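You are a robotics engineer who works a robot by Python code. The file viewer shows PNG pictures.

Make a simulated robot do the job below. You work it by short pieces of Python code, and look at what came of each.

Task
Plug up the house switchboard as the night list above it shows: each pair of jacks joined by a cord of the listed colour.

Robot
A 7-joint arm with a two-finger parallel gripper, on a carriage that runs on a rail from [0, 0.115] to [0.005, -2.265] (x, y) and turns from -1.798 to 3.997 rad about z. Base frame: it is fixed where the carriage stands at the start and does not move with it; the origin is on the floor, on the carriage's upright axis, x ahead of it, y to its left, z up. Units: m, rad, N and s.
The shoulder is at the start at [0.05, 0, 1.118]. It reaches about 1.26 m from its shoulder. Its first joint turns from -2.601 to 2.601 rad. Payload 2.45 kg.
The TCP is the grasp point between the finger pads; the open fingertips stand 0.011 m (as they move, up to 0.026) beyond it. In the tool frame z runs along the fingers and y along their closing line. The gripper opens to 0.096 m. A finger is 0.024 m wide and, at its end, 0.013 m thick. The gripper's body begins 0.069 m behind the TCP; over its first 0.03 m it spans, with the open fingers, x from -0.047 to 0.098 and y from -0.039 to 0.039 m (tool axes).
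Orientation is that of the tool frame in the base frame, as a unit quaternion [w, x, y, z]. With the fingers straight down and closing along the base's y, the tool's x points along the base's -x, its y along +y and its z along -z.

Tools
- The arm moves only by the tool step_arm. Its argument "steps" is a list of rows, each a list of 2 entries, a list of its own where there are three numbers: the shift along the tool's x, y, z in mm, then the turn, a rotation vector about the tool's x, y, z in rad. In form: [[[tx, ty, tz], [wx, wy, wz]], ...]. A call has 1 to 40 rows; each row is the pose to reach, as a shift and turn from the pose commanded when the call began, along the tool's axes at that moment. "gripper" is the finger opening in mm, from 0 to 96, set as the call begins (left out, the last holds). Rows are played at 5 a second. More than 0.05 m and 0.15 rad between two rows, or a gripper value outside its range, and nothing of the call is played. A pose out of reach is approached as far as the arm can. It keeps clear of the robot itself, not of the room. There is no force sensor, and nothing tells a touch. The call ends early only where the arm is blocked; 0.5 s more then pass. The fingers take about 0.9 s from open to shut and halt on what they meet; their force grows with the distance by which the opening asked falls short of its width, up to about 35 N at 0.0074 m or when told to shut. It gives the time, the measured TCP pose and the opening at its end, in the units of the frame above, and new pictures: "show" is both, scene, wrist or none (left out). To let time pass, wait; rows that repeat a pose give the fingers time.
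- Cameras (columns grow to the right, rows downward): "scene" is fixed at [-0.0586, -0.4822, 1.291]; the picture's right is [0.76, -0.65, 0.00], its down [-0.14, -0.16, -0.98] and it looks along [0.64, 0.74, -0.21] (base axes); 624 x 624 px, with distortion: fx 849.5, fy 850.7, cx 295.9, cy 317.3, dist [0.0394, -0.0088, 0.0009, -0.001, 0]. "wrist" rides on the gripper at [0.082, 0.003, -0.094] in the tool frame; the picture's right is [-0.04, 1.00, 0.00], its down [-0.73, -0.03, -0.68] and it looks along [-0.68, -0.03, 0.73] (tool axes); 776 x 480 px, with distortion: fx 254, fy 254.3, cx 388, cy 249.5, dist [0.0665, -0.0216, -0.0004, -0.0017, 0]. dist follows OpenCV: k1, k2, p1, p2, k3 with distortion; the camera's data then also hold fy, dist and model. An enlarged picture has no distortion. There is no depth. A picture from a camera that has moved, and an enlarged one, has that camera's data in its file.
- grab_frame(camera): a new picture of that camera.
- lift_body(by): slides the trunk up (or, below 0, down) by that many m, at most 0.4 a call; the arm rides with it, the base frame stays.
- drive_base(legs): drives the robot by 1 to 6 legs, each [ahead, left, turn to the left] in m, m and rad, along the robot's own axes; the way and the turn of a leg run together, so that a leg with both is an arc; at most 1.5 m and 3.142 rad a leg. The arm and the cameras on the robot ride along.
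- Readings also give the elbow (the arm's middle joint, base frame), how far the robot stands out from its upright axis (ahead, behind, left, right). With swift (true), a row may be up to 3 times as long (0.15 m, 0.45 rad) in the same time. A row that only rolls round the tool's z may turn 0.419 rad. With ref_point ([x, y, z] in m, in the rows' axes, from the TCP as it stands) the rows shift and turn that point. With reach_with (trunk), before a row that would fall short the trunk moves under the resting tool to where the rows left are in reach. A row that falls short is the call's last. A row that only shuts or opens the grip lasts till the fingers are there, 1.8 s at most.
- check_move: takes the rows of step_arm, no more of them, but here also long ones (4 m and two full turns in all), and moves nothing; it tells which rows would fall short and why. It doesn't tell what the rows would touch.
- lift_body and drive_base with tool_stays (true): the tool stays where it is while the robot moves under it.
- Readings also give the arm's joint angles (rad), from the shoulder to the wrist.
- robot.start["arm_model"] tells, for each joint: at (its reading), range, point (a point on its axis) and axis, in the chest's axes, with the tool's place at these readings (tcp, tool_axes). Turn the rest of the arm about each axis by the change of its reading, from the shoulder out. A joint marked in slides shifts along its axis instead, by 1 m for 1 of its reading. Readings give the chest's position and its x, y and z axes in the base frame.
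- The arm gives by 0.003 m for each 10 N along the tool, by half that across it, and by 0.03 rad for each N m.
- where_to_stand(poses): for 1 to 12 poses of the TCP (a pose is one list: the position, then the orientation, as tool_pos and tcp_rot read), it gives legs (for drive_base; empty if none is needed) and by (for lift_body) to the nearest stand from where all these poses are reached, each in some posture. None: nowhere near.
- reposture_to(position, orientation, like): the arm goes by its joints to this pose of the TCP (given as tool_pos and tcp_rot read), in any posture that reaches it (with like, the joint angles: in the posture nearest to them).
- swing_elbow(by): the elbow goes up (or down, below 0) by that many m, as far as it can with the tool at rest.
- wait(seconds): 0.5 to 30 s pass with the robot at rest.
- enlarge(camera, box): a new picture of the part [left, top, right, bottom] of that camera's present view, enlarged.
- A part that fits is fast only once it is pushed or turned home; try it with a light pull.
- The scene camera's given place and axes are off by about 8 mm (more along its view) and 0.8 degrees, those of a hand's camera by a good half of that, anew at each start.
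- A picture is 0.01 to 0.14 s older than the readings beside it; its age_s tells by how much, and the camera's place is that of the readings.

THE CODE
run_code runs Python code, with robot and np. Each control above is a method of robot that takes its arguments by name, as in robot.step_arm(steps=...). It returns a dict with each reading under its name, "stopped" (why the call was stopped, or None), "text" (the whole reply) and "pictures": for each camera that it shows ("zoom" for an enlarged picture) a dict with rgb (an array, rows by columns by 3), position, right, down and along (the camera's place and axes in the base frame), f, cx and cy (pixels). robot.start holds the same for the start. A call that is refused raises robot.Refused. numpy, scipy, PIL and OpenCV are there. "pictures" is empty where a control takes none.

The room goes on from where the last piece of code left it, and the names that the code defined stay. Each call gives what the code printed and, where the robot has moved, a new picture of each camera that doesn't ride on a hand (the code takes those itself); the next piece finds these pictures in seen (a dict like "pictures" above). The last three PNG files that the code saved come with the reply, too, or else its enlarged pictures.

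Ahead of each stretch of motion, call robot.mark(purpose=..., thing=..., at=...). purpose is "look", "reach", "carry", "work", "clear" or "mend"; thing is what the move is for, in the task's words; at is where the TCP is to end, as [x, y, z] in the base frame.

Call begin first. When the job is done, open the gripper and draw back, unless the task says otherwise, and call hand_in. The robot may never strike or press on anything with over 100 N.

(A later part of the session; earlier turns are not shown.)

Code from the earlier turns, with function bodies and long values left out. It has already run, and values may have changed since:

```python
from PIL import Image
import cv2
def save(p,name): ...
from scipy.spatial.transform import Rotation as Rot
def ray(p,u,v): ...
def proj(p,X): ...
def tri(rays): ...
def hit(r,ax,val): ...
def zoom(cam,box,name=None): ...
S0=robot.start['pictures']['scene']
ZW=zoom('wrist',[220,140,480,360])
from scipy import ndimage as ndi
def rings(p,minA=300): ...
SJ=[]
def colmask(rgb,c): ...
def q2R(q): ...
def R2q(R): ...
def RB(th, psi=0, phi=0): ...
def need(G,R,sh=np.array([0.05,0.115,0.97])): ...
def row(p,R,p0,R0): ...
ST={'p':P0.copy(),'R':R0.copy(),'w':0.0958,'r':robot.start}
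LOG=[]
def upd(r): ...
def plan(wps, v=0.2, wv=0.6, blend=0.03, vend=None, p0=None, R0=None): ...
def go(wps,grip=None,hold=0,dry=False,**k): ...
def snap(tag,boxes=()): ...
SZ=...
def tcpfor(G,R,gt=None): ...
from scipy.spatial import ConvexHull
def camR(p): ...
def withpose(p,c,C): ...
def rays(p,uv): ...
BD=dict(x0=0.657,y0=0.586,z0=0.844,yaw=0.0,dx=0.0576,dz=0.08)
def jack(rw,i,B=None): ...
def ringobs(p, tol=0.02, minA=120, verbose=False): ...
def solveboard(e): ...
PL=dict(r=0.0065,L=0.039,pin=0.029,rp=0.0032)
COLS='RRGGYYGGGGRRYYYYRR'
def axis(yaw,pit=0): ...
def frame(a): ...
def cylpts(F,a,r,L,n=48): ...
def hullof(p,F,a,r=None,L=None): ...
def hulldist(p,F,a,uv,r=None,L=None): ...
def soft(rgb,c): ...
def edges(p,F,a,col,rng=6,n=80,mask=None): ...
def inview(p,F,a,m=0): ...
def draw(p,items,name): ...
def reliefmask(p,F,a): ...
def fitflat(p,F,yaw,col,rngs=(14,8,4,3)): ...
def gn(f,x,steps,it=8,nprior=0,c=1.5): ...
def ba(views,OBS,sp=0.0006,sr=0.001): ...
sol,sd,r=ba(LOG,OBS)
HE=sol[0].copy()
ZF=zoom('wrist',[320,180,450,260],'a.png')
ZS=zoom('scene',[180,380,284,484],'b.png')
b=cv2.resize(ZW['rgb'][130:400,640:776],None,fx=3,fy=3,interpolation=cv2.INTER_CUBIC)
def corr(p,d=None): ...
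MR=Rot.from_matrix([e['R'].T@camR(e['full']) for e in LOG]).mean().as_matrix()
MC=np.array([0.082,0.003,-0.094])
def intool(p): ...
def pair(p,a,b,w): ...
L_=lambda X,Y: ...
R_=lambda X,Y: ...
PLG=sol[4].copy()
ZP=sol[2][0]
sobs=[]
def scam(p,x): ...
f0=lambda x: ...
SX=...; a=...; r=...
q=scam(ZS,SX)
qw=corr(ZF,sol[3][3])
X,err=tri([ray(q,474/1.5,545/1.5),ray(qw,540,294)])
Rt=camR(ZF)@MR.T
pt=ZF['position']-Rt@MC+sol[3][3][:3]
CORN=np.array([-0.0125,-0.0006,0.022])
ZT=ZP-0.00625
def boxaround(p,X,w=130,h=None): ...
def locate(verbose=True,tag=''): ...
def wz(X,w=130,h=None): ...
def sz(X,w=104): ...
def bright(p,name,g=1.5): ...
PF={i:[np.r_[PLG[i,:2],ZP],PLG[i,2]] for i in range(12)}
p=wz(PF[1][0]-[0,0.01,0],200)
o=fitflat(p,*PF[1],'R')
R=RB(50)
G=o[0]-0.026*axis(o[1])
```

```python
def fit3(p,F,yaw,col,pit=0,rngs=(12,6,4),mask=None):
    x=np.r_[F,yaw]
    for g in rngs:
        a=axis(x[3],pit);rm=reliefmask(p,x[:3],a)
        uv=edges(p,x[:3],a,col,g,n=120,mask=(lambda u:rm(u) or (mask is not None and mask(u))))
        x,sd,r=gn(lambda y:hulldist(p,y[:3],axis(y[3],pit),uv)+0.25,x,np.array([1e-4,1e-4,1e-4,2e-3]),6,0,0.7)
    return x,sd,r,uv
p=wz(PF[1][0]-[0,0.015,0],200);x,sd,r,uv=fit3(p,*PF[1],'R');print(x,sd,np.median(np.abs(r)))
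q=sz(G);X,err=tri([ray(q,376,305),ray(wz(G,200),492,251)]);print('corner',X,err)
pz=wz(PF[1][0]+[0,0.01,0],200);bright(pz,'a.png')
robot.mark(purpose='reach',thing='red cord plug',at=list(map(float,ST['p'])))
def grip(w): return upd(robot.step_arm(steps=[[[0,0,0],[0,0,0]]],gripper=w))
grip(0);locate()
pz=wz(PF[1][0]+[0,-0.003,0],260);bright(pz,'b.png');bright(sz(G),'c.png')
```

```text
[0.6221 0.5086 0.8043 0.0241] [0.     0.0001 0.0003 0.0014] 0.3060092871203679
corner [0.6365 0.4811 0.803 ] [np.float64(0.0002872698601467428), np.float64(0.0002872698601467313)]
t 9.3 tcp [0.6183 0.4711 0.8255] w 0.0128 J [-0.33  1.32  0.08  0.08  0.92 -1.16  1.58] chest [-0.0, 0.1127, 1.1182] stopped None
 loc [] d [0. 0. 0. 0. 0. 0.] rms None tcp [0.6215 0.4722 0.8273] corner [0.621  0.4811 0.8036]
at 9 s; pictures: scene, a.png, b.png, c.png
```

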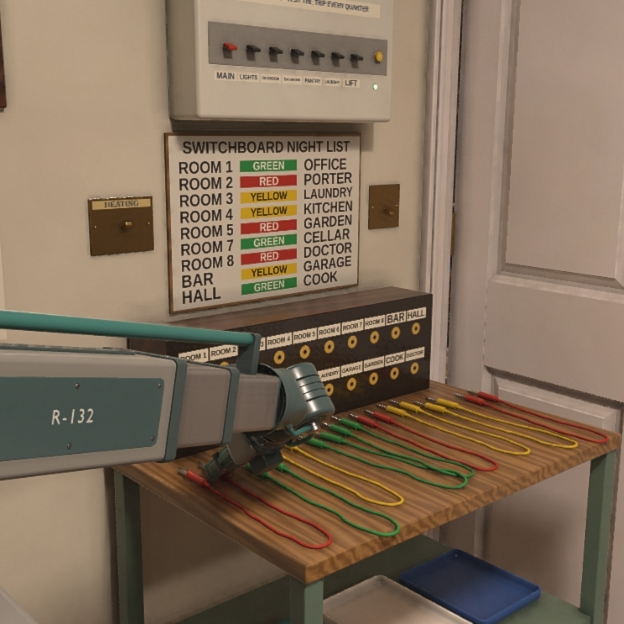

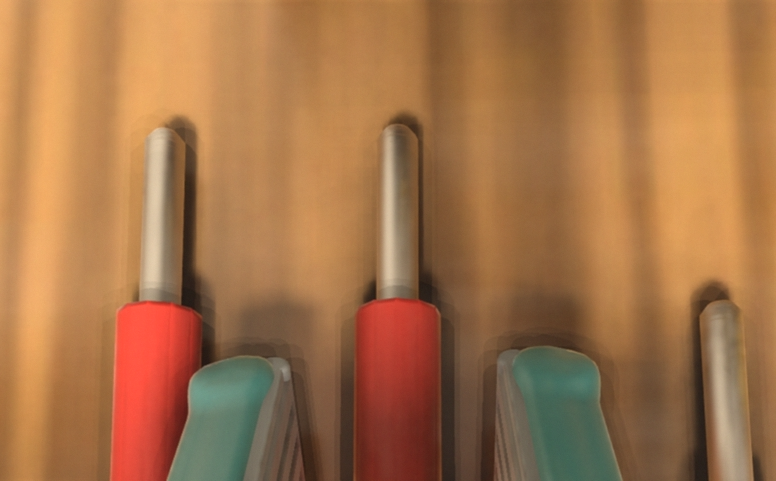

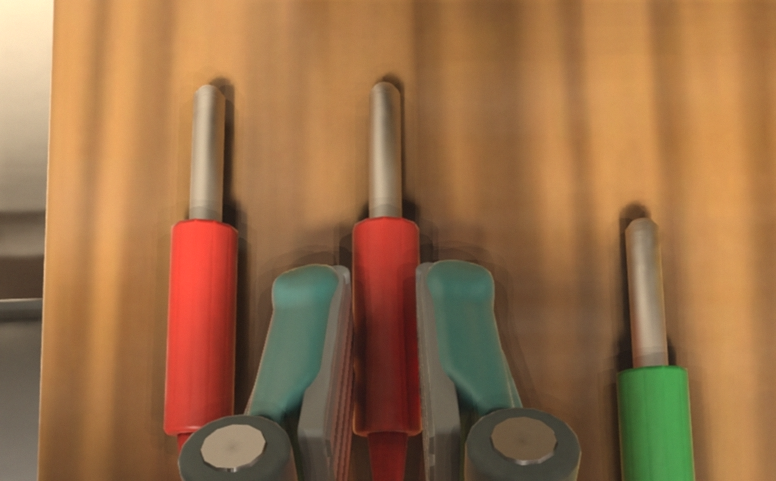

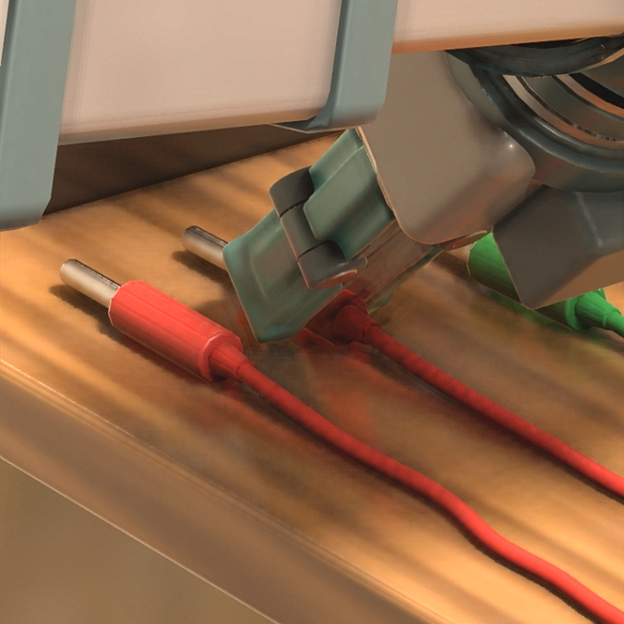

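```python
for e in LOG[-3:]: print(e['p'],Rot.from_matrix(e['R']@RB(50).T).as_rotvec())
pz=wz(np.array([0.604,0.503,0.8077]),220,136)
pz=corr(zoom('wrist',[260,105,520,266]),ST['d'])
for i in (0,1):
    x,sd,r,uv=fit3(pz,*PF[i],'R');print(i,x,sd,np.median(np.abs(r)))
def tipscan(p,F,a,lo=0.024,hi=0.036):
    s=np.arange(lo,hi,0.0001);u,v=frame(a)
    prof=0
    for off in (-0.0005,0,0.0005):
        q=proj(p,F+s[:,None]*a+u*off);prof=prof+np.stack([ndi.map_coordinates(p['rgb'][...,k].astype(float),[q[:,1],q[:,0]],order=1) for k in range(3)],1)/3
    return s,prof
pt=wz(np.array([0.604,0.527,0.8077]),130);bright(pt,'a.png')
for i in (0,1):
    x,sd,r,uv=fit3(pz,*PF[i],'R');s,pr=tipscan(pt,x[:3],axis(x[3]))
    print(np.c_[s*1000,pr][50:110:3].round(1))
# scene view of plug 0
q=sz(PF[0][0]);uv=edges(q,PF[0][0],axis(PF[0][1]),'R',8,mask=reliefmask(q,PF[0][0],axis(PF[0][1])))
x,sd,r=gn(lambda y:hulldist(q,PF[0][0]+[0,y[0],y[1]],axis(PF[0][1]),uv,y[2],y[3]),[0,0,0.00625,0.04],np.full(4,1e-4),6,0,0.7);print(x,sd)
```

```text
[0.6259 0.4689 0.8802] [ 0.0015  0.0023 -0.0019]
[0.6223 0.4725 0.8261] [-0.0015 -0.005  -0.001 ]
[0.6215 0.4722 0.8273] [ 0.0019 -0.0023 -0.001 ]
0 [0.5849 0.5104 0.805  0.0278] [0.0001 0.0002 0.0004 0.002 ] 0.1969901934362639
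1 [0.621  0.5095 0.805  0.0118] [0.     0.0001 0.0004 0.0021] 0.5260984947655141
[[ 29.  113.5  98.3  80. ]
 [ 29.3 112.2  96.2  77.9]
 [ 29.6 115.6 100.5  81.7]
 [ 29.9 114.5  98.2  79.4]
 [ 30.2 117.4 101.7  83.5]
 [ 30.5 115.7  99.3  80.6]
 [ 30.8 114.3  96.4  75.6]
 [ 31.1 111.3  88.   65. ]
 [ 31.4  97.5  70.   44.3]
 [ 31.7 102.   72.4  43.8]
 [ 32.  111.2  78.5  46.9]
 [ 32.3 119.8  84.6  50.5]
 [ 32.6 129.   92.2  55. ]
 [ 32.9 136.7  98.   58.9]
 [ 33.2 140.2 100.1  59.5]
 [ 33.5 144.2 103.7  61.8]
 [ 33.8 146.  105.1  62.7]
 [ 34.1 146.  104.9  62.4]
 [ 34.4 147.3 105.   62.6]
 [ 34.7 147.5 105.7  63.5]]
[[ 29.   88.8  75.2  60.3]
 [ 29.3  86.5  71.   54.2]
 [ 29.6  85.4  70.6  54.9]
 [ 29.9  85.5  67.9  50.8]
 [ 30.2  85.6  68.8  51.2]
 [ 30.5  82.3  64.2  46.9]
 [ 30.8  87.1  67.1  47.8]
 [ 31.1  91.6  66.6  43.1]
 [ 31.4  64.9  44.   24.9]
 [ 31.7  54.4  37.2  22. ]
 [ 32.   62.5  43.   24.9]
 [ 32.3  73.9  51.   29.6]
 [ 32.6  87.7  60.7  34.8]
 [ 32.9  99.3  68.9  39.9]
 [ 33.2 106.7  74.6  42.8]
 [ 33.5 114.3  80.   46. ]
 [ 33.8 118.8  83.   48.3]
 [ 34.1 119.4  83.8  48. ]
 [ 34.4 119.7  83.8  48.5]
 [ 34.7 118.   82.3  47.5]]
[ 0.0002 -0.0003  0.006   0.04  ] [0.0001 0.     0.     0.0006]
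at 9 s; pictures: a.png
```

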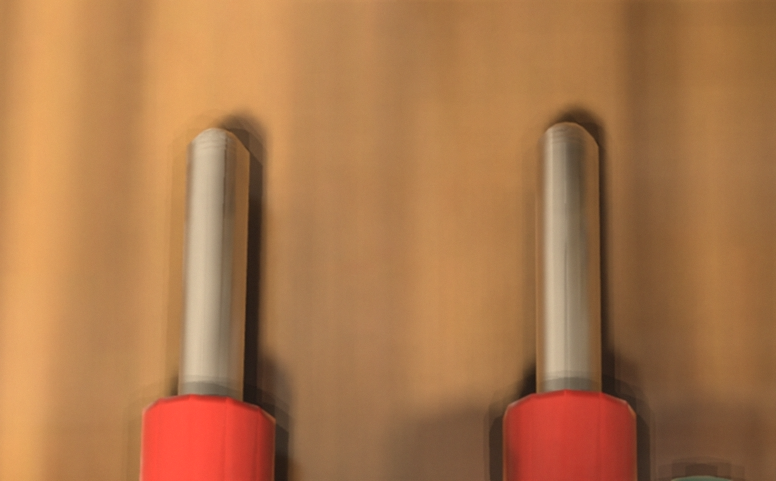

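```python
PL.update(L=0.03935,r=0.00615,pin=0.0294)
x,sd,r,uv=fit3(pz,*PF[1],'R');print(x)
HELD=dict(F=ST['R'].T@(x[:3]-ST['p']),a=ST['R'].T@axis(0.003),col='R');print(HELD)
def tippose(T,R): return (np.array(T)-R@(HELD['F']+HELD['a']*PL['pin']),R)
def tipnow(): return ST['p']+ST['R']@(HELD['F']+HELD['a']*PL['pin'])
J=jack('B',0);t0=tipnow();print(t0,J)
R=RB(50)
robot.mark(purpose='carry',thing='red cord plug to PORTER',at=list(map(float,tippose(J,R)[0])))
go([tippose(t0+[0,0,0.035],R),tippose(J+[0,-0.035,0],R),tippose(J+[0,-0.010,0],R)],v=0.12,blend=0.018,vend=0.15)
locate();print('tip',tipnow()-J)
save(ST['full'],'a.png');bright(wz(J+[0,-0.012,0],130),'b.png');bright(sz(J+[0,-0.02,0]),'c.png')
```

```text
[0.6211 0.5085 0.8074 0.0114]
{'F': array([ 0.008 , -0.0005,  0.0406]), 'a': array([0.6413, 0.002 , 0.7672]), 'col': 'R'}
[0.6212 0.5379 0.8074] [0.6473 0.5855 0.8504]
t 11.0 tcp [0.6469 0.5098 0.8677] w 0.0128 J [-0.37  1.4   0.09  0.09  0.88 -1.17  1.68] chest [0.0004, 0.1129, 1.1182] stopped None
  err mm [-0.8824 -0.0295 -2.7738] rot [-0.001  -0.0026 -0.0044] rows 6
 loc ['B0', 'B1', 'B2', 'B3', 'B4'] d [ 0.6  0.8 -0.8  0.1  1.2 -0.2] rms 0.29 tcp [0.6485 0.5106 0.8673] corner [0.648  0.5195 0.8435]
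tip [ 0.001  -0.0092 -0.0032]
at 11 s; pictures: scene, a.png, b.png, c.png
```

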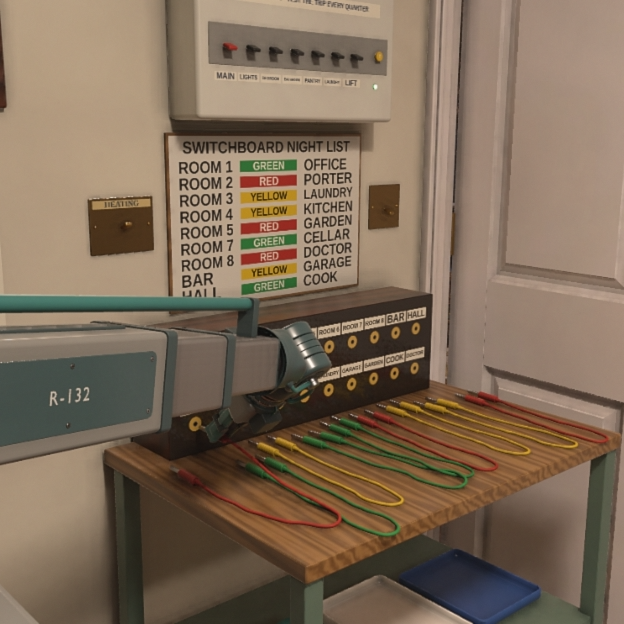

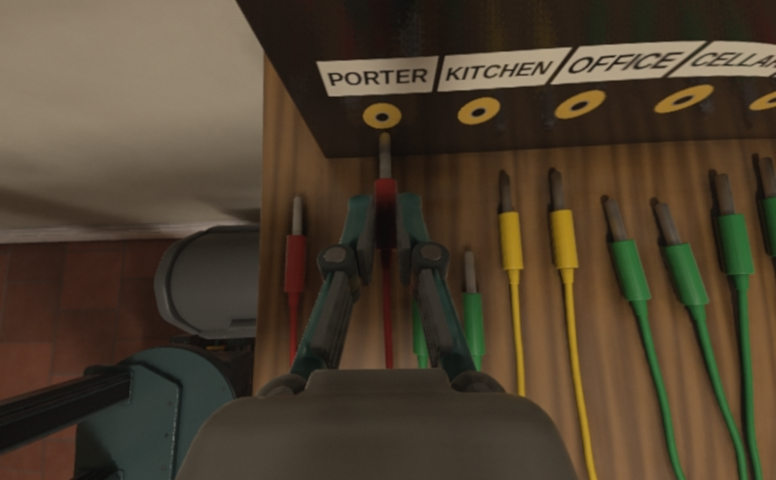

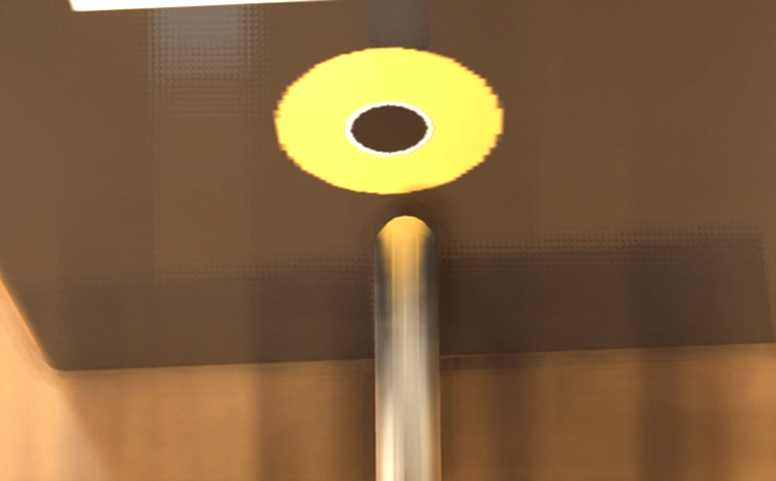

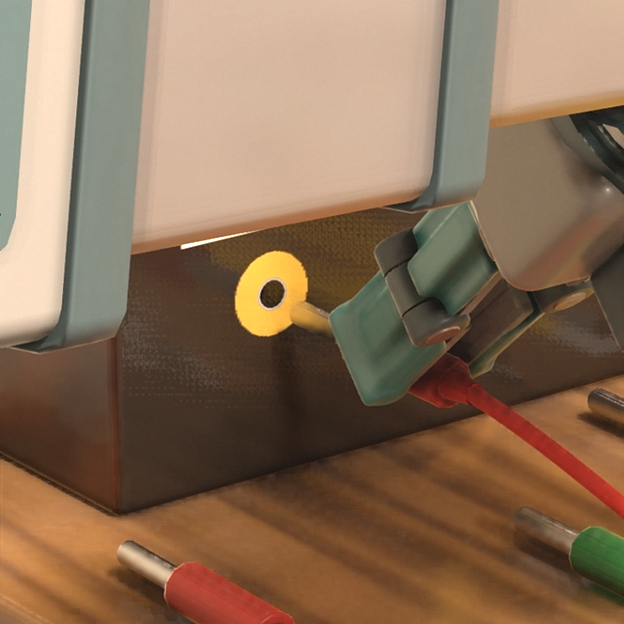

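```python
PL.update(rp=0.0031,ch=0.0009)
def pinpts(F,a,n=32):
    u,v=frame(a);t=np.arange(n)*2*np.pi/n;c=np.cos(t)[:,None]*u+np.sin(t)[:,None]*v
    return np.r_[F+c*PL['rp'],F+a*(PL['pin']-PL['ch']*1.3)+c*PL['rp'],F+a*PL['pin']+c*(PL['rp']-PL['ch'])]
def overlay(p,F,a,J=None,g=1.5,crop=None,sc=1):
    im=np.clip(p['rgb']*g,0,255).astype(np.uint8)
    if sc!=1: im=cv2.resize(im,None,fx=sc,fy=sc,interpolation=cv2.INTER_CUBIC)
    def pl(q,c): cv2.polylines(im,[np.round(((q+.5)*sc-.5)*16).astype(np.int32)],True,c,1,cv2.LINE_AA,4)
    if F is not None:
        for P in (pinpts(F,a),cylpts(F,a,PL['r'],PL['L'])):
            q=proj(p,P);pl(q[ConvexHull(q).vertices],(0,255,255))
    if J is not None:
        t=np.arange(40)*2*np.pi/40;pl(proj(p,J+0.00375*np.c_[np.cos(t),0*t,np.sin(t)]),(255,0,255))
    if crop is not None:
        u=(proj(p,crop[0])[0]*sc).astype(int);w,h=crop[1:];l=int(np.clip(u[0]-w//2,0,im.shape[1]-w));t=int(np.clip(u[1]-h//2,0,im.shape[0]-h));im=im[t:t+h,l:l+w]
    return im
def heldnow(): return ST['p']+ST['R']@HELD['F'],ST['R']@HELD['a']
F,a=heldnow()
pw=wz(J+[0,-0.012,0],130);ps=sz(J+[0,-0.02,0]);pb=wz(F-0.004*a,220)
Image.fromarray(np.hstack([overlay(pw,F,a,J,crop=(J+[0,-0.012,0],500,700),sc=2),overlay(ps,F,a,J,crop=(J+[0,-0.025,0],900,700),sc=3)])).save('a.png')
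Image.fromarray(overlay(pb,F,a,J,sc=2)).save('b.png')
```

```text
at 11 s; pictures: a.png, b.png
```

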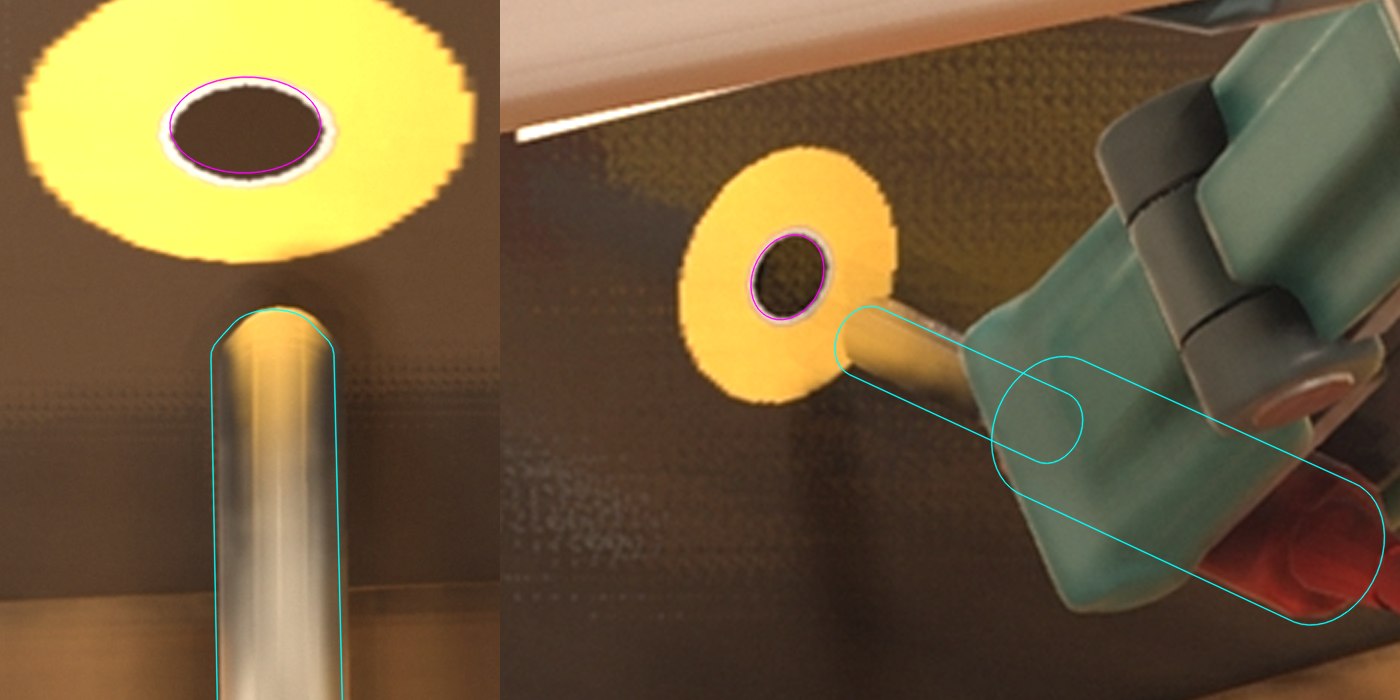

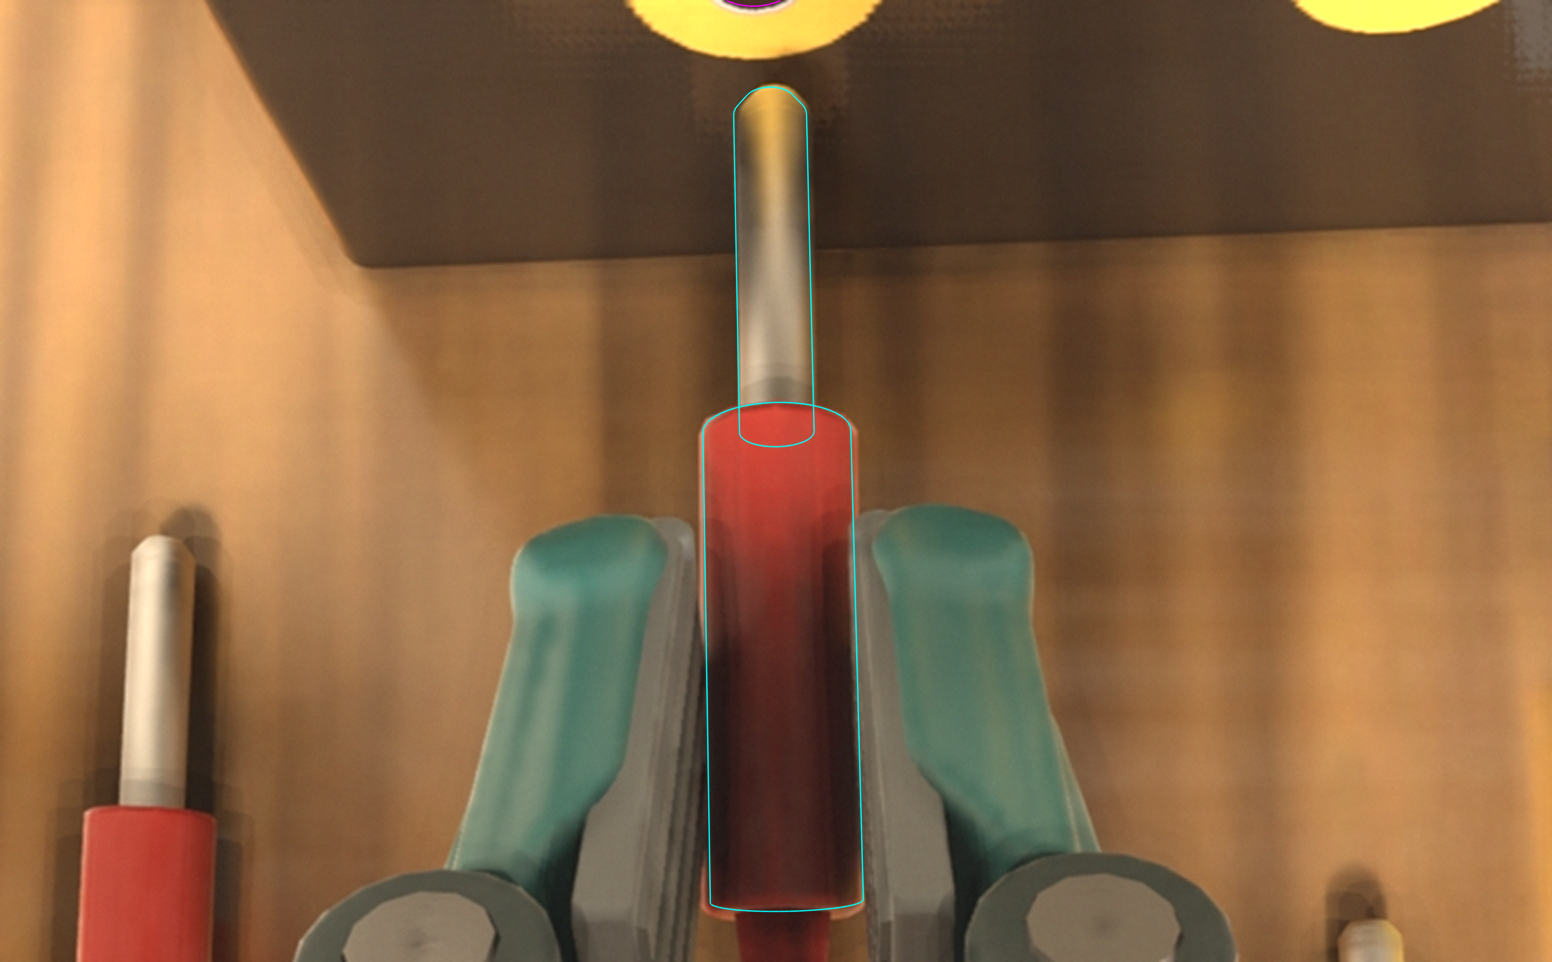

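```python
def silh(p,F,a,M=None):
    # silhouette sample points of the held plug: list of (kind, 3D point, 3D outward dir)
    M=M or PL;c=p['position'];out=[]
    u=np.cross(a,c-F);u/=np.linalg.norm(u);v=np.cross(u,a)   # v: toward the camera, across the axis
    for t in np.radians([-35,-18,0,18,35]): out.append(('tip',F+a*M['pin']+(M['rp']-M['ch'])*(np.cos(t)*v+np.sin(t)*u),a+0.5*np.sin(t)*u))
    for s in np.arange(0.004,M['pin']-0.002,0.003)[:8]:
        for k in(-1,1): out.append(('pin',F+a*s+k*u*M['rp'],k*u))
    for t in np.radians([-50,-35,-15,0,15,35,50]): out.append(('front',F+(M['r']-0.0006)*(np.cos(t)*v+np.sin(t)*u),a))
    for s in(0.002,0.0035,0.005):
        for k in(-1,1): out.append(('side',F-a*s+k*u*M['r'],k*u))
    back=F-a*M['L'];sg=-1 if (c-back)@a<0 else 1
    for t in np.radians([-60,-55,-50,50,55,60]): out.append(('rear',back+(M['r']-0.0006)*(sg*np.cos(t)*v+np.sin(t)*u),-a))
    return out
def findedge(p,X,n,rng):
    if 'f32' not in p: p['f32']=cv2.GaussianBlur(np.sqrt(p['rgb'].astype(np.float32)+4),(0,0),0.8)
    c,c2=proj(p,np.array([X,X+n*0.001]));nn=(c2-c)/np.linalg.norm(c2-c);tt=np.array([-nn[1],nn[0]]);ts=np.arange(-rng,rng+.01,0.25);H,W=p['rgb'].shape[:2]
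    if not(rng+2<c[0]<W-rng-3 and rng+2<c[1]<H-rng-3): return None
    pr=0
    for o in(-1.5,0,1.5):
        L=c+ts[:,None]*nn+o*tt;pr=pr+np.stack([ndi.map_coordinates(p['f32'][...,k],[L[:,1],L[:,0]],order=1) for k in range(3)],1)/3
    g=np.linalg.norm(pr[4:]-pr[:-4],axis=1);tm=ts[2:-2];j=np.argmax(g*np.exp(-0.5*(tm/(rng*0.9))**2))
    if g[j]<0.22 or j<2 or j>len(g)-3: return None
    sl=slice(max(j-3,0),j+4);t=(g[sl]**3*tm[sl]).sum()/(g[sl]**3).sum()
    return c+t*nn,nn
SIG=dict(tip=0.7,pin=1.5,front=1.2,side=1.2,rear=0.7)
def outl(p,F,a,rng,M=None): return [(k,s[0],findedge(p,s[1],s[2],rng)) for k,s in enumerate(silh(p,F,a,M))]
def oresid(p,F,a,E,M=None):
    S=silh(p,F,a,M);q=proj(p,np.array([s[1] for s in S]))
    return np.array([(e[0]-q[k])@e[1]/SIG[n] for k,n,e in E if e is not None])
F,a=heldnow();dr=(F-pb['position']);F2=F+a*PL['pin'];dr=F2-pb['position'];dr/=-dr[2]
F=F-dr*0.00115+[0.0002,0,0]
M=dict(PL);M.update(r=0.00625,L=0.0396,pin=0.0292);x=np.array([0,0,0.003,M['r'],M['L'],M['pin'],M['rp']])
def un(x): return F+[x[0],x[1],0],axis(x[2]),dict(PL,r=x[3],L=x[4],pin=x[5],rp=x[6])
for rng in(8,5,4):
    f_,a_,m_=un(x);E=outl(pb,f_,a_,rng,m_)
    x,sd,r=gn(lambda y:oresid(pb,*un(y)[:2],E,un(y)[2]),x,np.array([1e-4,1e-4,2e-3,1e-4,1e-4,1e-4,1e-4]),6,0,1.0)
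print(x*1000,sd*1000);print([(n,round(v,1)) for (k,n,e),v in zip([e for e in E if e[2] is not None],r)])
f_,a_,m_=un(x);print('tip-J',(f_+a_*m_['pin']-J)*1000)
im=overlay(pb,None,None,None,sc=2)
for k,n,e in E:
    if e is not None: cv2.circle(im,tuple(np.round((e[0]+.5)*2-.5).astype(int)),2,(0,255,255),-1)
Image.fromarray(im[:,500:1050]).save('a.png')
```

```text
[-0.102   0.3862 12.6124  6.5635 40.166  29.0878  3.1997] [0.0589 0.0832 4.06   0.0803 0.0975 0.1101 0.0629]
[('tip', np.float64(-0.7)), ('tip', np.float64(-0.0)), ('tip', np.float64(0.5)), ('tip', np.float64(0.1)), ('tip', np.float64(0.0)), ('pin', np.float64(0.1)), ('pin', np.float64(0.1)), ('pin', np.float64(-0.0)), ('pin', np.float64(0.2)), ('pin', np.float64(-0.1)), ('pin', np.float64(-0.2)), ('pin', np.float64(-0.1)), ('pin', np.float64(-0.1)), ('pin', np.float64(-0.1)), ('pin', np.float64(0.1)), ('pin', np.float64(0.2)), ('pin', np.float64(0.2)), ('pin', np.float64(0.1)), ('pin', np.float64(-0.2)), ('pin', np.float64(0.1)), ('pin', np.float64(-0.0)), ('front', np.float64(0.3)), ('front', np.float64(0.4)), ('front', np.float64(-0.6)), ('front', np.float64(-0.2)), ('front', np.float64(-0.6)), ('front', np.float64(0.1)), ('front', np.float64(0.5)), ('side', np.float64(-0.0)), ('side', np.float64(0.0)), ('side', np.float64(0.0)), ('side', np.float64(0.0)), ('side', np.float64(0.1)), ('side', np.float64(-0.1)), ('rear', np.float64(0.3)), ('rear', np.float64(0.1)), ('rear', np.float64(-0.2)), ('rear', np.float64(-0.1)), ('rear', np.float64(-0.1)), ('rear', np.float64(0.0))]
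tip-J [ 1.3347 -9.8156 -2.0175]
at 11 s; pictures: a.png
```

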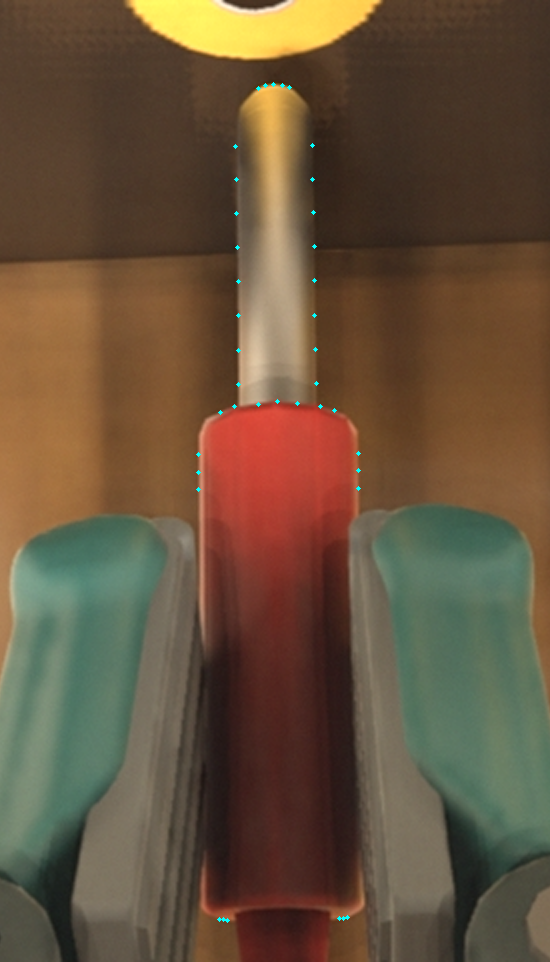

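```python
PL.update({k:float(m_[k]) for k in('r','L','pin','rp')});ZT=ZP-0.0065
HELD.update(F=ST['R'].T@(f_-ST['p']),a=ST['R'].T@a_);print(HELD)
def measure_held(J=None,rngs=(8,5,4),sh=0.0015,sp=0.03,name='a.png'):
    F0,a0=heldnow();p=wz(F0-0.004*a0,220)
    u=ST['R'][:,1];v=np.cross(u,a0);v/=np.linalg.norm(v)
    def un(x):
        a=a0+x[3]*u+x[4]*v;return F0+x[0]*u+x[1]*a0+x[2]*v+0.026*(a-a0),a/np.linalg.norm(a)
    x=np.zeros(5)
    for g in rngs:
        E=outl(p,*un(x),g)
        x,sd,r=gn(lambda y:np.r_[y/[0.002,0.004,sh,0.03,sp],oresid(p,*un(y),E)],x,np.array([1e-4,1e-4,1e-4,2e-3,2e-3]),6,5,1.0)
    F,a=un(x);HELD.update(F=ST['R'].T@(F-ST['p']),a=ST['R'].T@a)
    EE=[e for e in E if e[2] is not None];cnt={n:(sum(e[1]==n for e in EE),round(float(np.median([abs(v) for e,v in zip(EE,r[5:]) if e[1]==n] or [9])),1)) for n in SIG}
    print(' held d',np.round(x*1000,1),cnt,'F',np.round(HELD['F']*1000,1))
    if J is not None: print(' tip-J mm',np.round((F+a*PL['pin']-J)*1000,2),'axis',a)
    im=overlay(p,None,None,J,sc=1.5)
    for k,n,e in EE: cv2.circle(im,tuple(np.round((e[0]+.5)*1.5-.5).astype(int)),2,(0,255,255),-1)
    if name: Image.fromarray(im).save(name)
    return im
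NB=np.array([-np.sin(BD['yaw']),np.cos(BD['yaw']),0])
def alignR():
    a=ST['R']@HELD['a'];ax=np.cross(a,NB);return Rot.from_rotvec(ax).as_matrix()@ST['R']
go([tippose(J-NB*0.003,alignR())],v=0.03,hold=1)
locate();im=measure_held(J)
F,a=heldnow();ps=sz(J+[0,-0.02,0]);Image.fromarray(overlay(ps,F,a,J,crop=(J+[0,-0.025,0],900,700),sc=3)).save('b.png')
```

```text
{'F': array([ 0.0087, -0.0004,  0.0397]), 'a': array([0.6428, 0.0102, 0.7659]), 'col': 'R'}
t 11.7 tcp [0.647  0.5167 0.8688] w 0.0128 J [-0.38  1.4   0.1   0.1   0.88 -1.18  1.68] chest [0.0004, 0.113, 1.1182] stopped None
  err mm [-1.0918 -0.763  -0.4751] rot [-0.0022 -0.0012 -0.0012] rows 3
 loc ['B0', 'B1', 'B2', 'B3', 'B4'] d [ 0.1 -0.3 -0.1 -0.1  1.  -1.3] rms 0.34 tcp [0.6478 0.5176 0.8694] corner [0.6472 0.5264 0.8457]
 held d [-0.   0.  -0.   1.2 -0.4] {'tip': (5, 0.1), 'pin': (16, 0.1), 'front': (7, 0.3), 'side': (6, 0.0), 'rear': (6, 0.2)} F [ 8.6 -0.4 39.7]
 tip-J mm [-0.2  -2.83  0.07] axis [ 0.0002  1.     -0.0009]
at 12 s; pictures: scene, a.png, b.png
```

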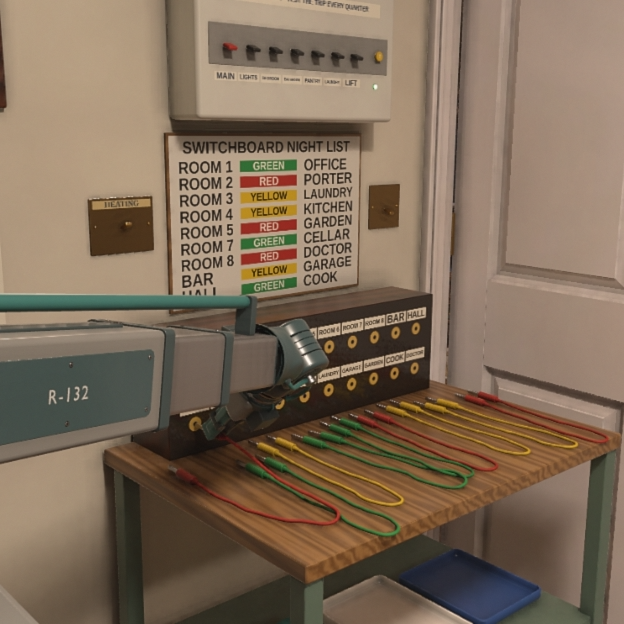

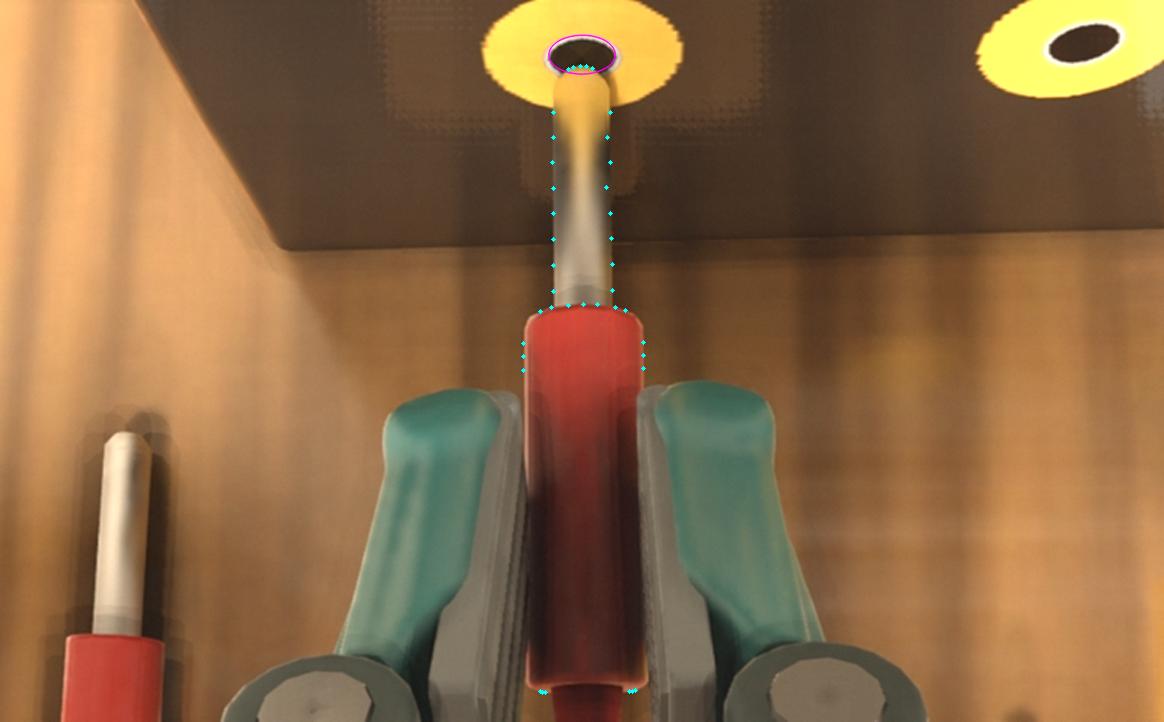

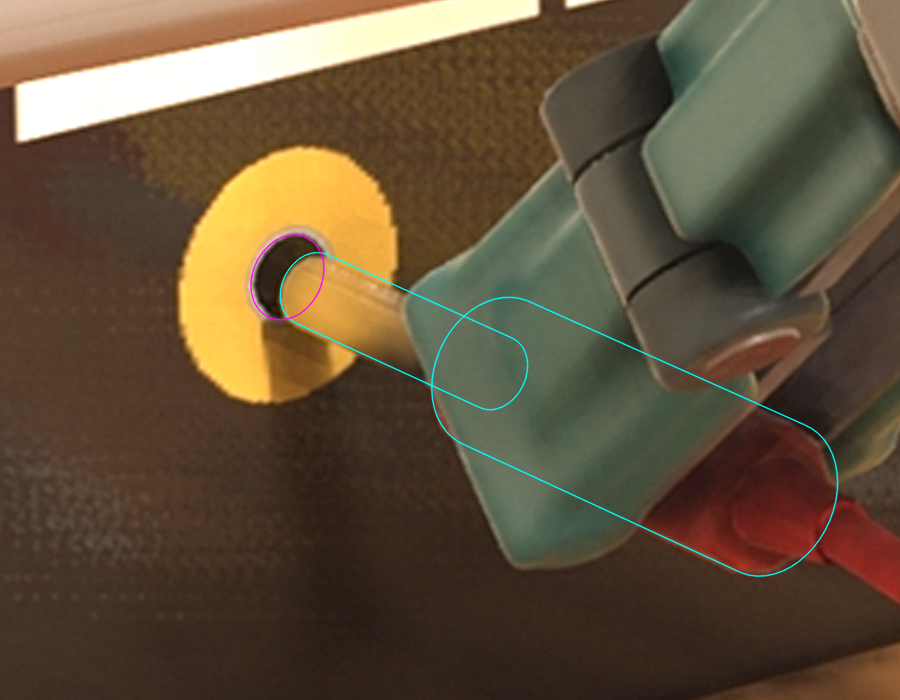

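```python
robot.mark(purpose='work',thing='red cord plug into PORTER',at=list(map(float,tippose(J+NB*PL['pin'],ST['R'])[0])))
R=ST['R'].copy()
go([tippose(J+NB*0.024,R)],v=0.04)
locate()
def seat(J,name='a.png'):
    # where the body is now, from its front and rear edges (pin hidden)
    F0,a0=heldnow();p=wz(F0-0.012*a0,200);u=ST['R'][:,1];v=np.cross(u,a0)
    def un(x): return F0+x[0]*u+x[1]*a0+x[2]*v,a0
    x=np.zeros(3)
    for g in(14,6,4):
        E=[e for e in outl(p,*un(x),g) if e[1] in('front','side','rear')]
        x,sd,r=gn(lambda y:np.r_[y/[0.002,0.006,0.0007],oresid(p,*un(y),E)],x,np.full(3,1e-4),6,3,1.0)
    F,a=un(x);print(' body front - J mm',np.round((F-J)*1000,2),'slip in hand',np.round(x*1000,2),'res',round(float(np.median(np.abs(r[3:]))),2))
    im=overlay(p,None,None,None)
    for k,n,e in E:
        if e is not None: cv2.circle(im,tuple(np.round(e[0]).astype(int)),1,(0,255,255),-1)
    if name: Image.fromarray(im).save(name)
    return F,x,im
F,x,_=seat(J);bright(sz(J+[0,-0.02,0]),'b.png')
```

```text
t 12.9 tcp [0.6472 0.5385 0.87  ] w 0.0128 J [-0.42  1.41  0.1   0.1   0.86 -1.16  1.71] chest [0.0001, 0.1096, 1.1172] stopped None
  err mm [-0.8176 -5.9629  0.6245] rot [-0.0099 -0.0006  0.0008] rows 4
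 loc ['B0', 'B1', 'B2', 'B3', 'T0', 'T1'] d [ 1.   0.7 -1.6 -0.5  0.4 -0.2] rms 0.61 tcp [0.6481 0.5391 0.8704] corner [0.6475 0.5477 0.8466]
 body front - J mm [  0.06 -10.58   0.5 ] slip in hand [ 0.02  0.02 -0.19] res 0.15
at 13 s; pictures: scene, a.png, b.png
```

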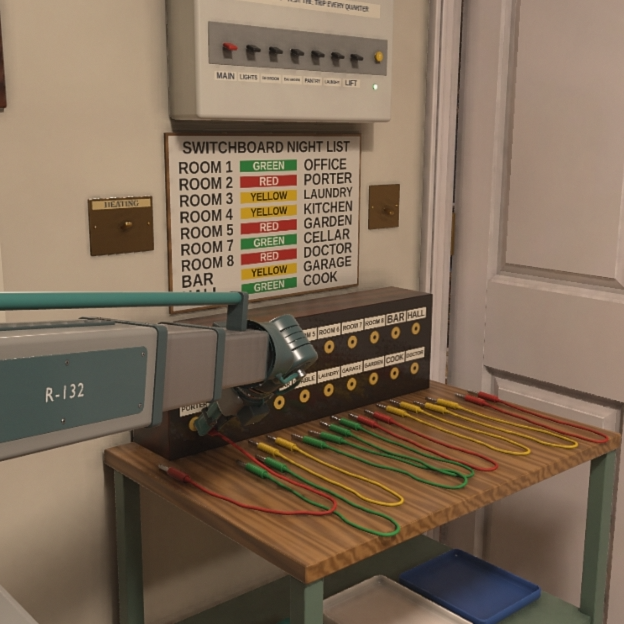

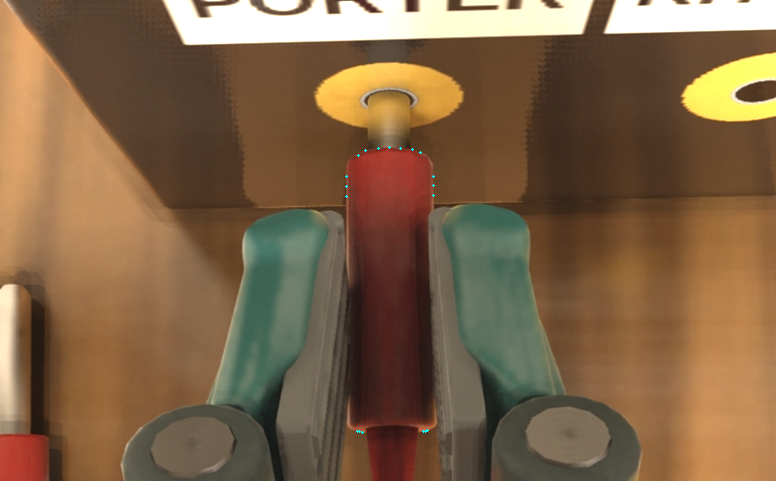

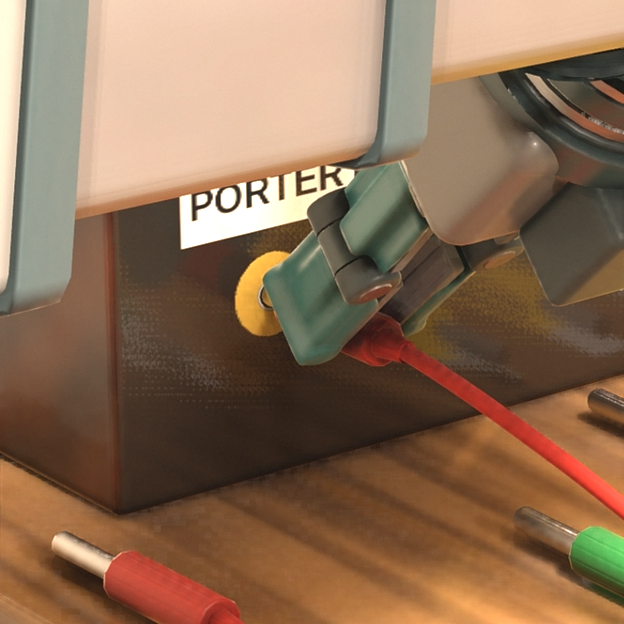

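```python
def shift(ds,grip=None):
    rows=[[list(map(float,ST['R'].T@np.array(d)*1000)),[0,0,0]] for d in ds]
    return upd(robot.step_arm(steps=rows,**({} if grip is None else {'gripper':grip})))
shift([NB*0.0025,NB*0.005,NB*0.007]);locate()
F,x,_=seat(J);bright(sz(J+[0,-0.02,0]),'b.png');save(ST['full'],'c.png')
```

```text
t 13.9 tcp [0.6459 0.548  0.8706] w 0.0128 J [-0.43  1.41  0.1   0.1   0.87 -1.15  1.72] chest [0.0001, 0.1099, 1.1172] stopped None
 loc ['B0', 'B1', 'B2', 'B3', 'T0', 'T1'] d [-0.8  0.7 -0.6 -0.7  2.   0. ] rms 0.4 tcp [0.648  0.5485 0.87  ] corner [0.6474 0.5571 0.8463]
 body front - J mm [ 0.1  -1.18  0.35] slip in hand [ 0.11  0.01 -0.14] res 0.28
at 14 s; pictures: scene, a.png, b.png, c.png
```

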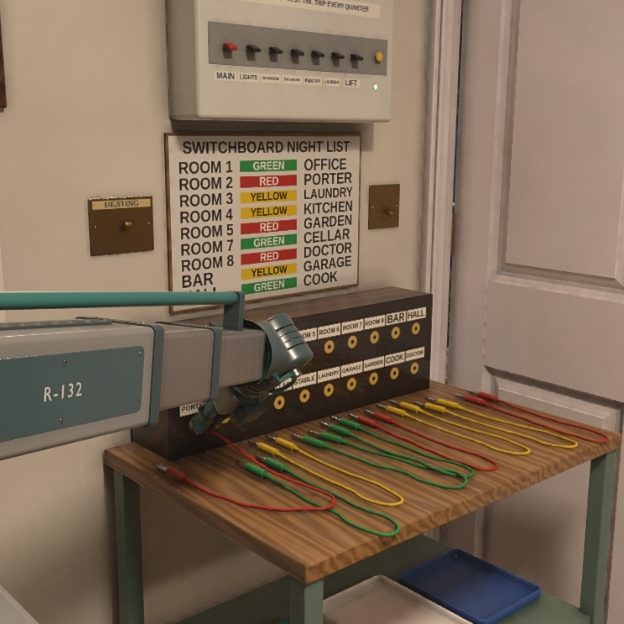

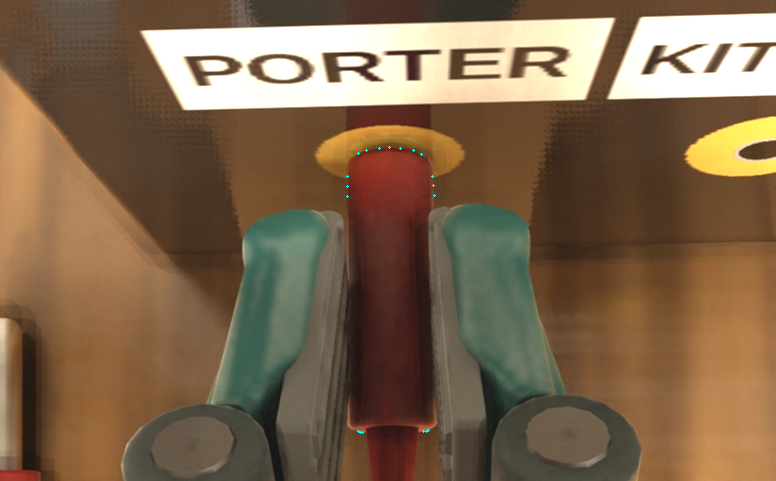

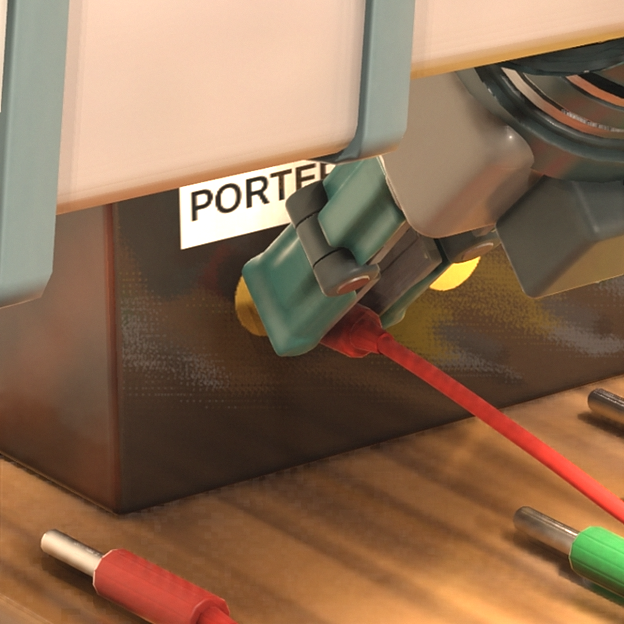

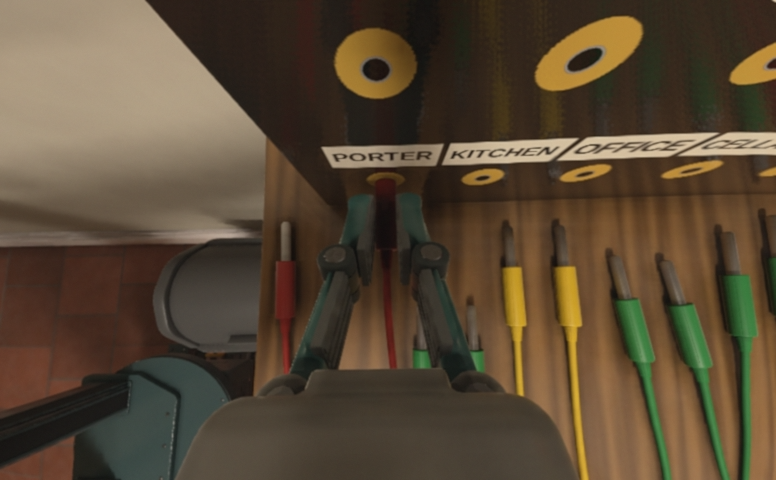

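```python
shift([NB*0.003]);locate()
F,x,_=seat(J)
```

```text
t 14.5 tcp [0.646  0.5475 0.8692] w 0.0128 J [-0.43  1.41  0.1   0.1   0.87 -1.14  1.72] chest [0.0002, 0.1095, 1.1172] stopped None
 loc ['B0', 'B1', 'B2', 'T0', 'T1'] d [ 0.6  2.1 -1.4 -1.   1.5  0.4] rms 0.5 tcp [0.6479 0.5498 0.87  ] corner [0.6474 0.5584 0.8462]
 body front - J mm [0.07 0.14 0.2 ] slip in hand [ 0.1   0.03 -0.25] res 0.26
at 15 s; pictures: scene, a.png
```

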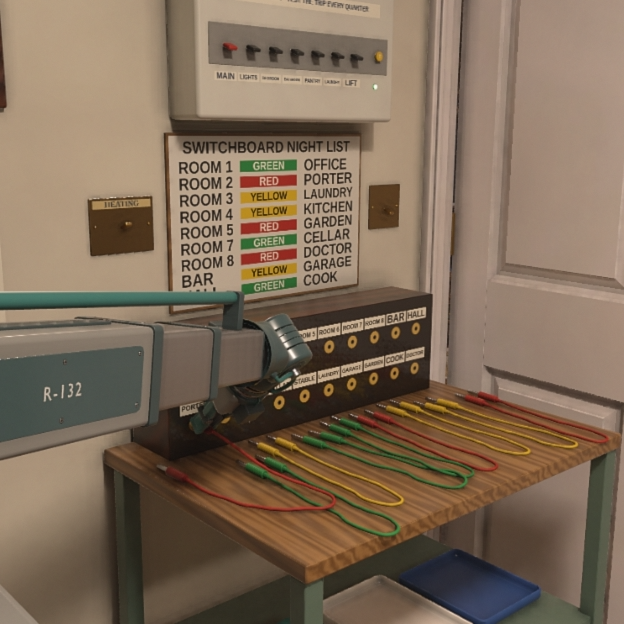

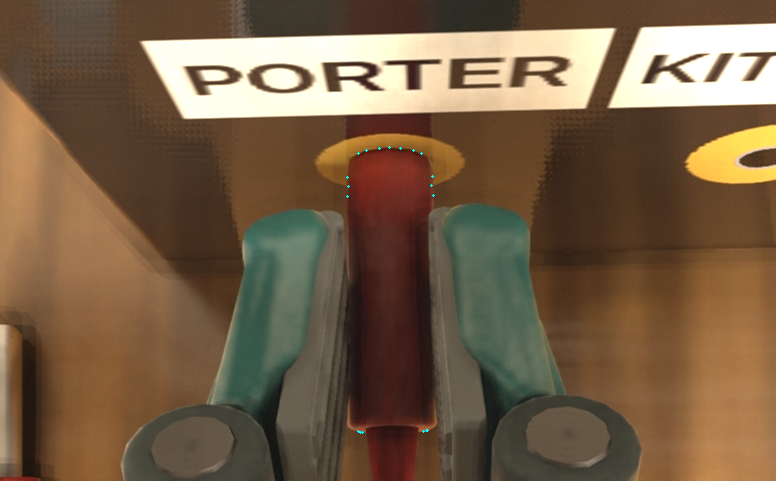

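```python
shift([-NB*0.004,-NB*0.007]);locate()
F,x,_=seat(J)
```

```text
t 15.2 tcp [0.646  0.5474 0.8689] w 0.0128 J [-0.42  1.41  0.1   0.1   0.87 -1.14  1.71] chest [-0.0001, 0.112, 1.1179] stopped None
 loc ['B0', 'B1', 'B2', 'T0', 'T1'] d [-0.1  1.6 -1.  -2.   0.6 -0.1] rms 0.65 tcp [0.6479 0.5497 0.8697] corner [0.6474 0.5585 0.846 ]
 body front - J mm [0.17 0.15 0.22] slip in hand [ 0.21  0.01 -0.18] res 0.37
at 15 s; pictures: scene, a.png
```

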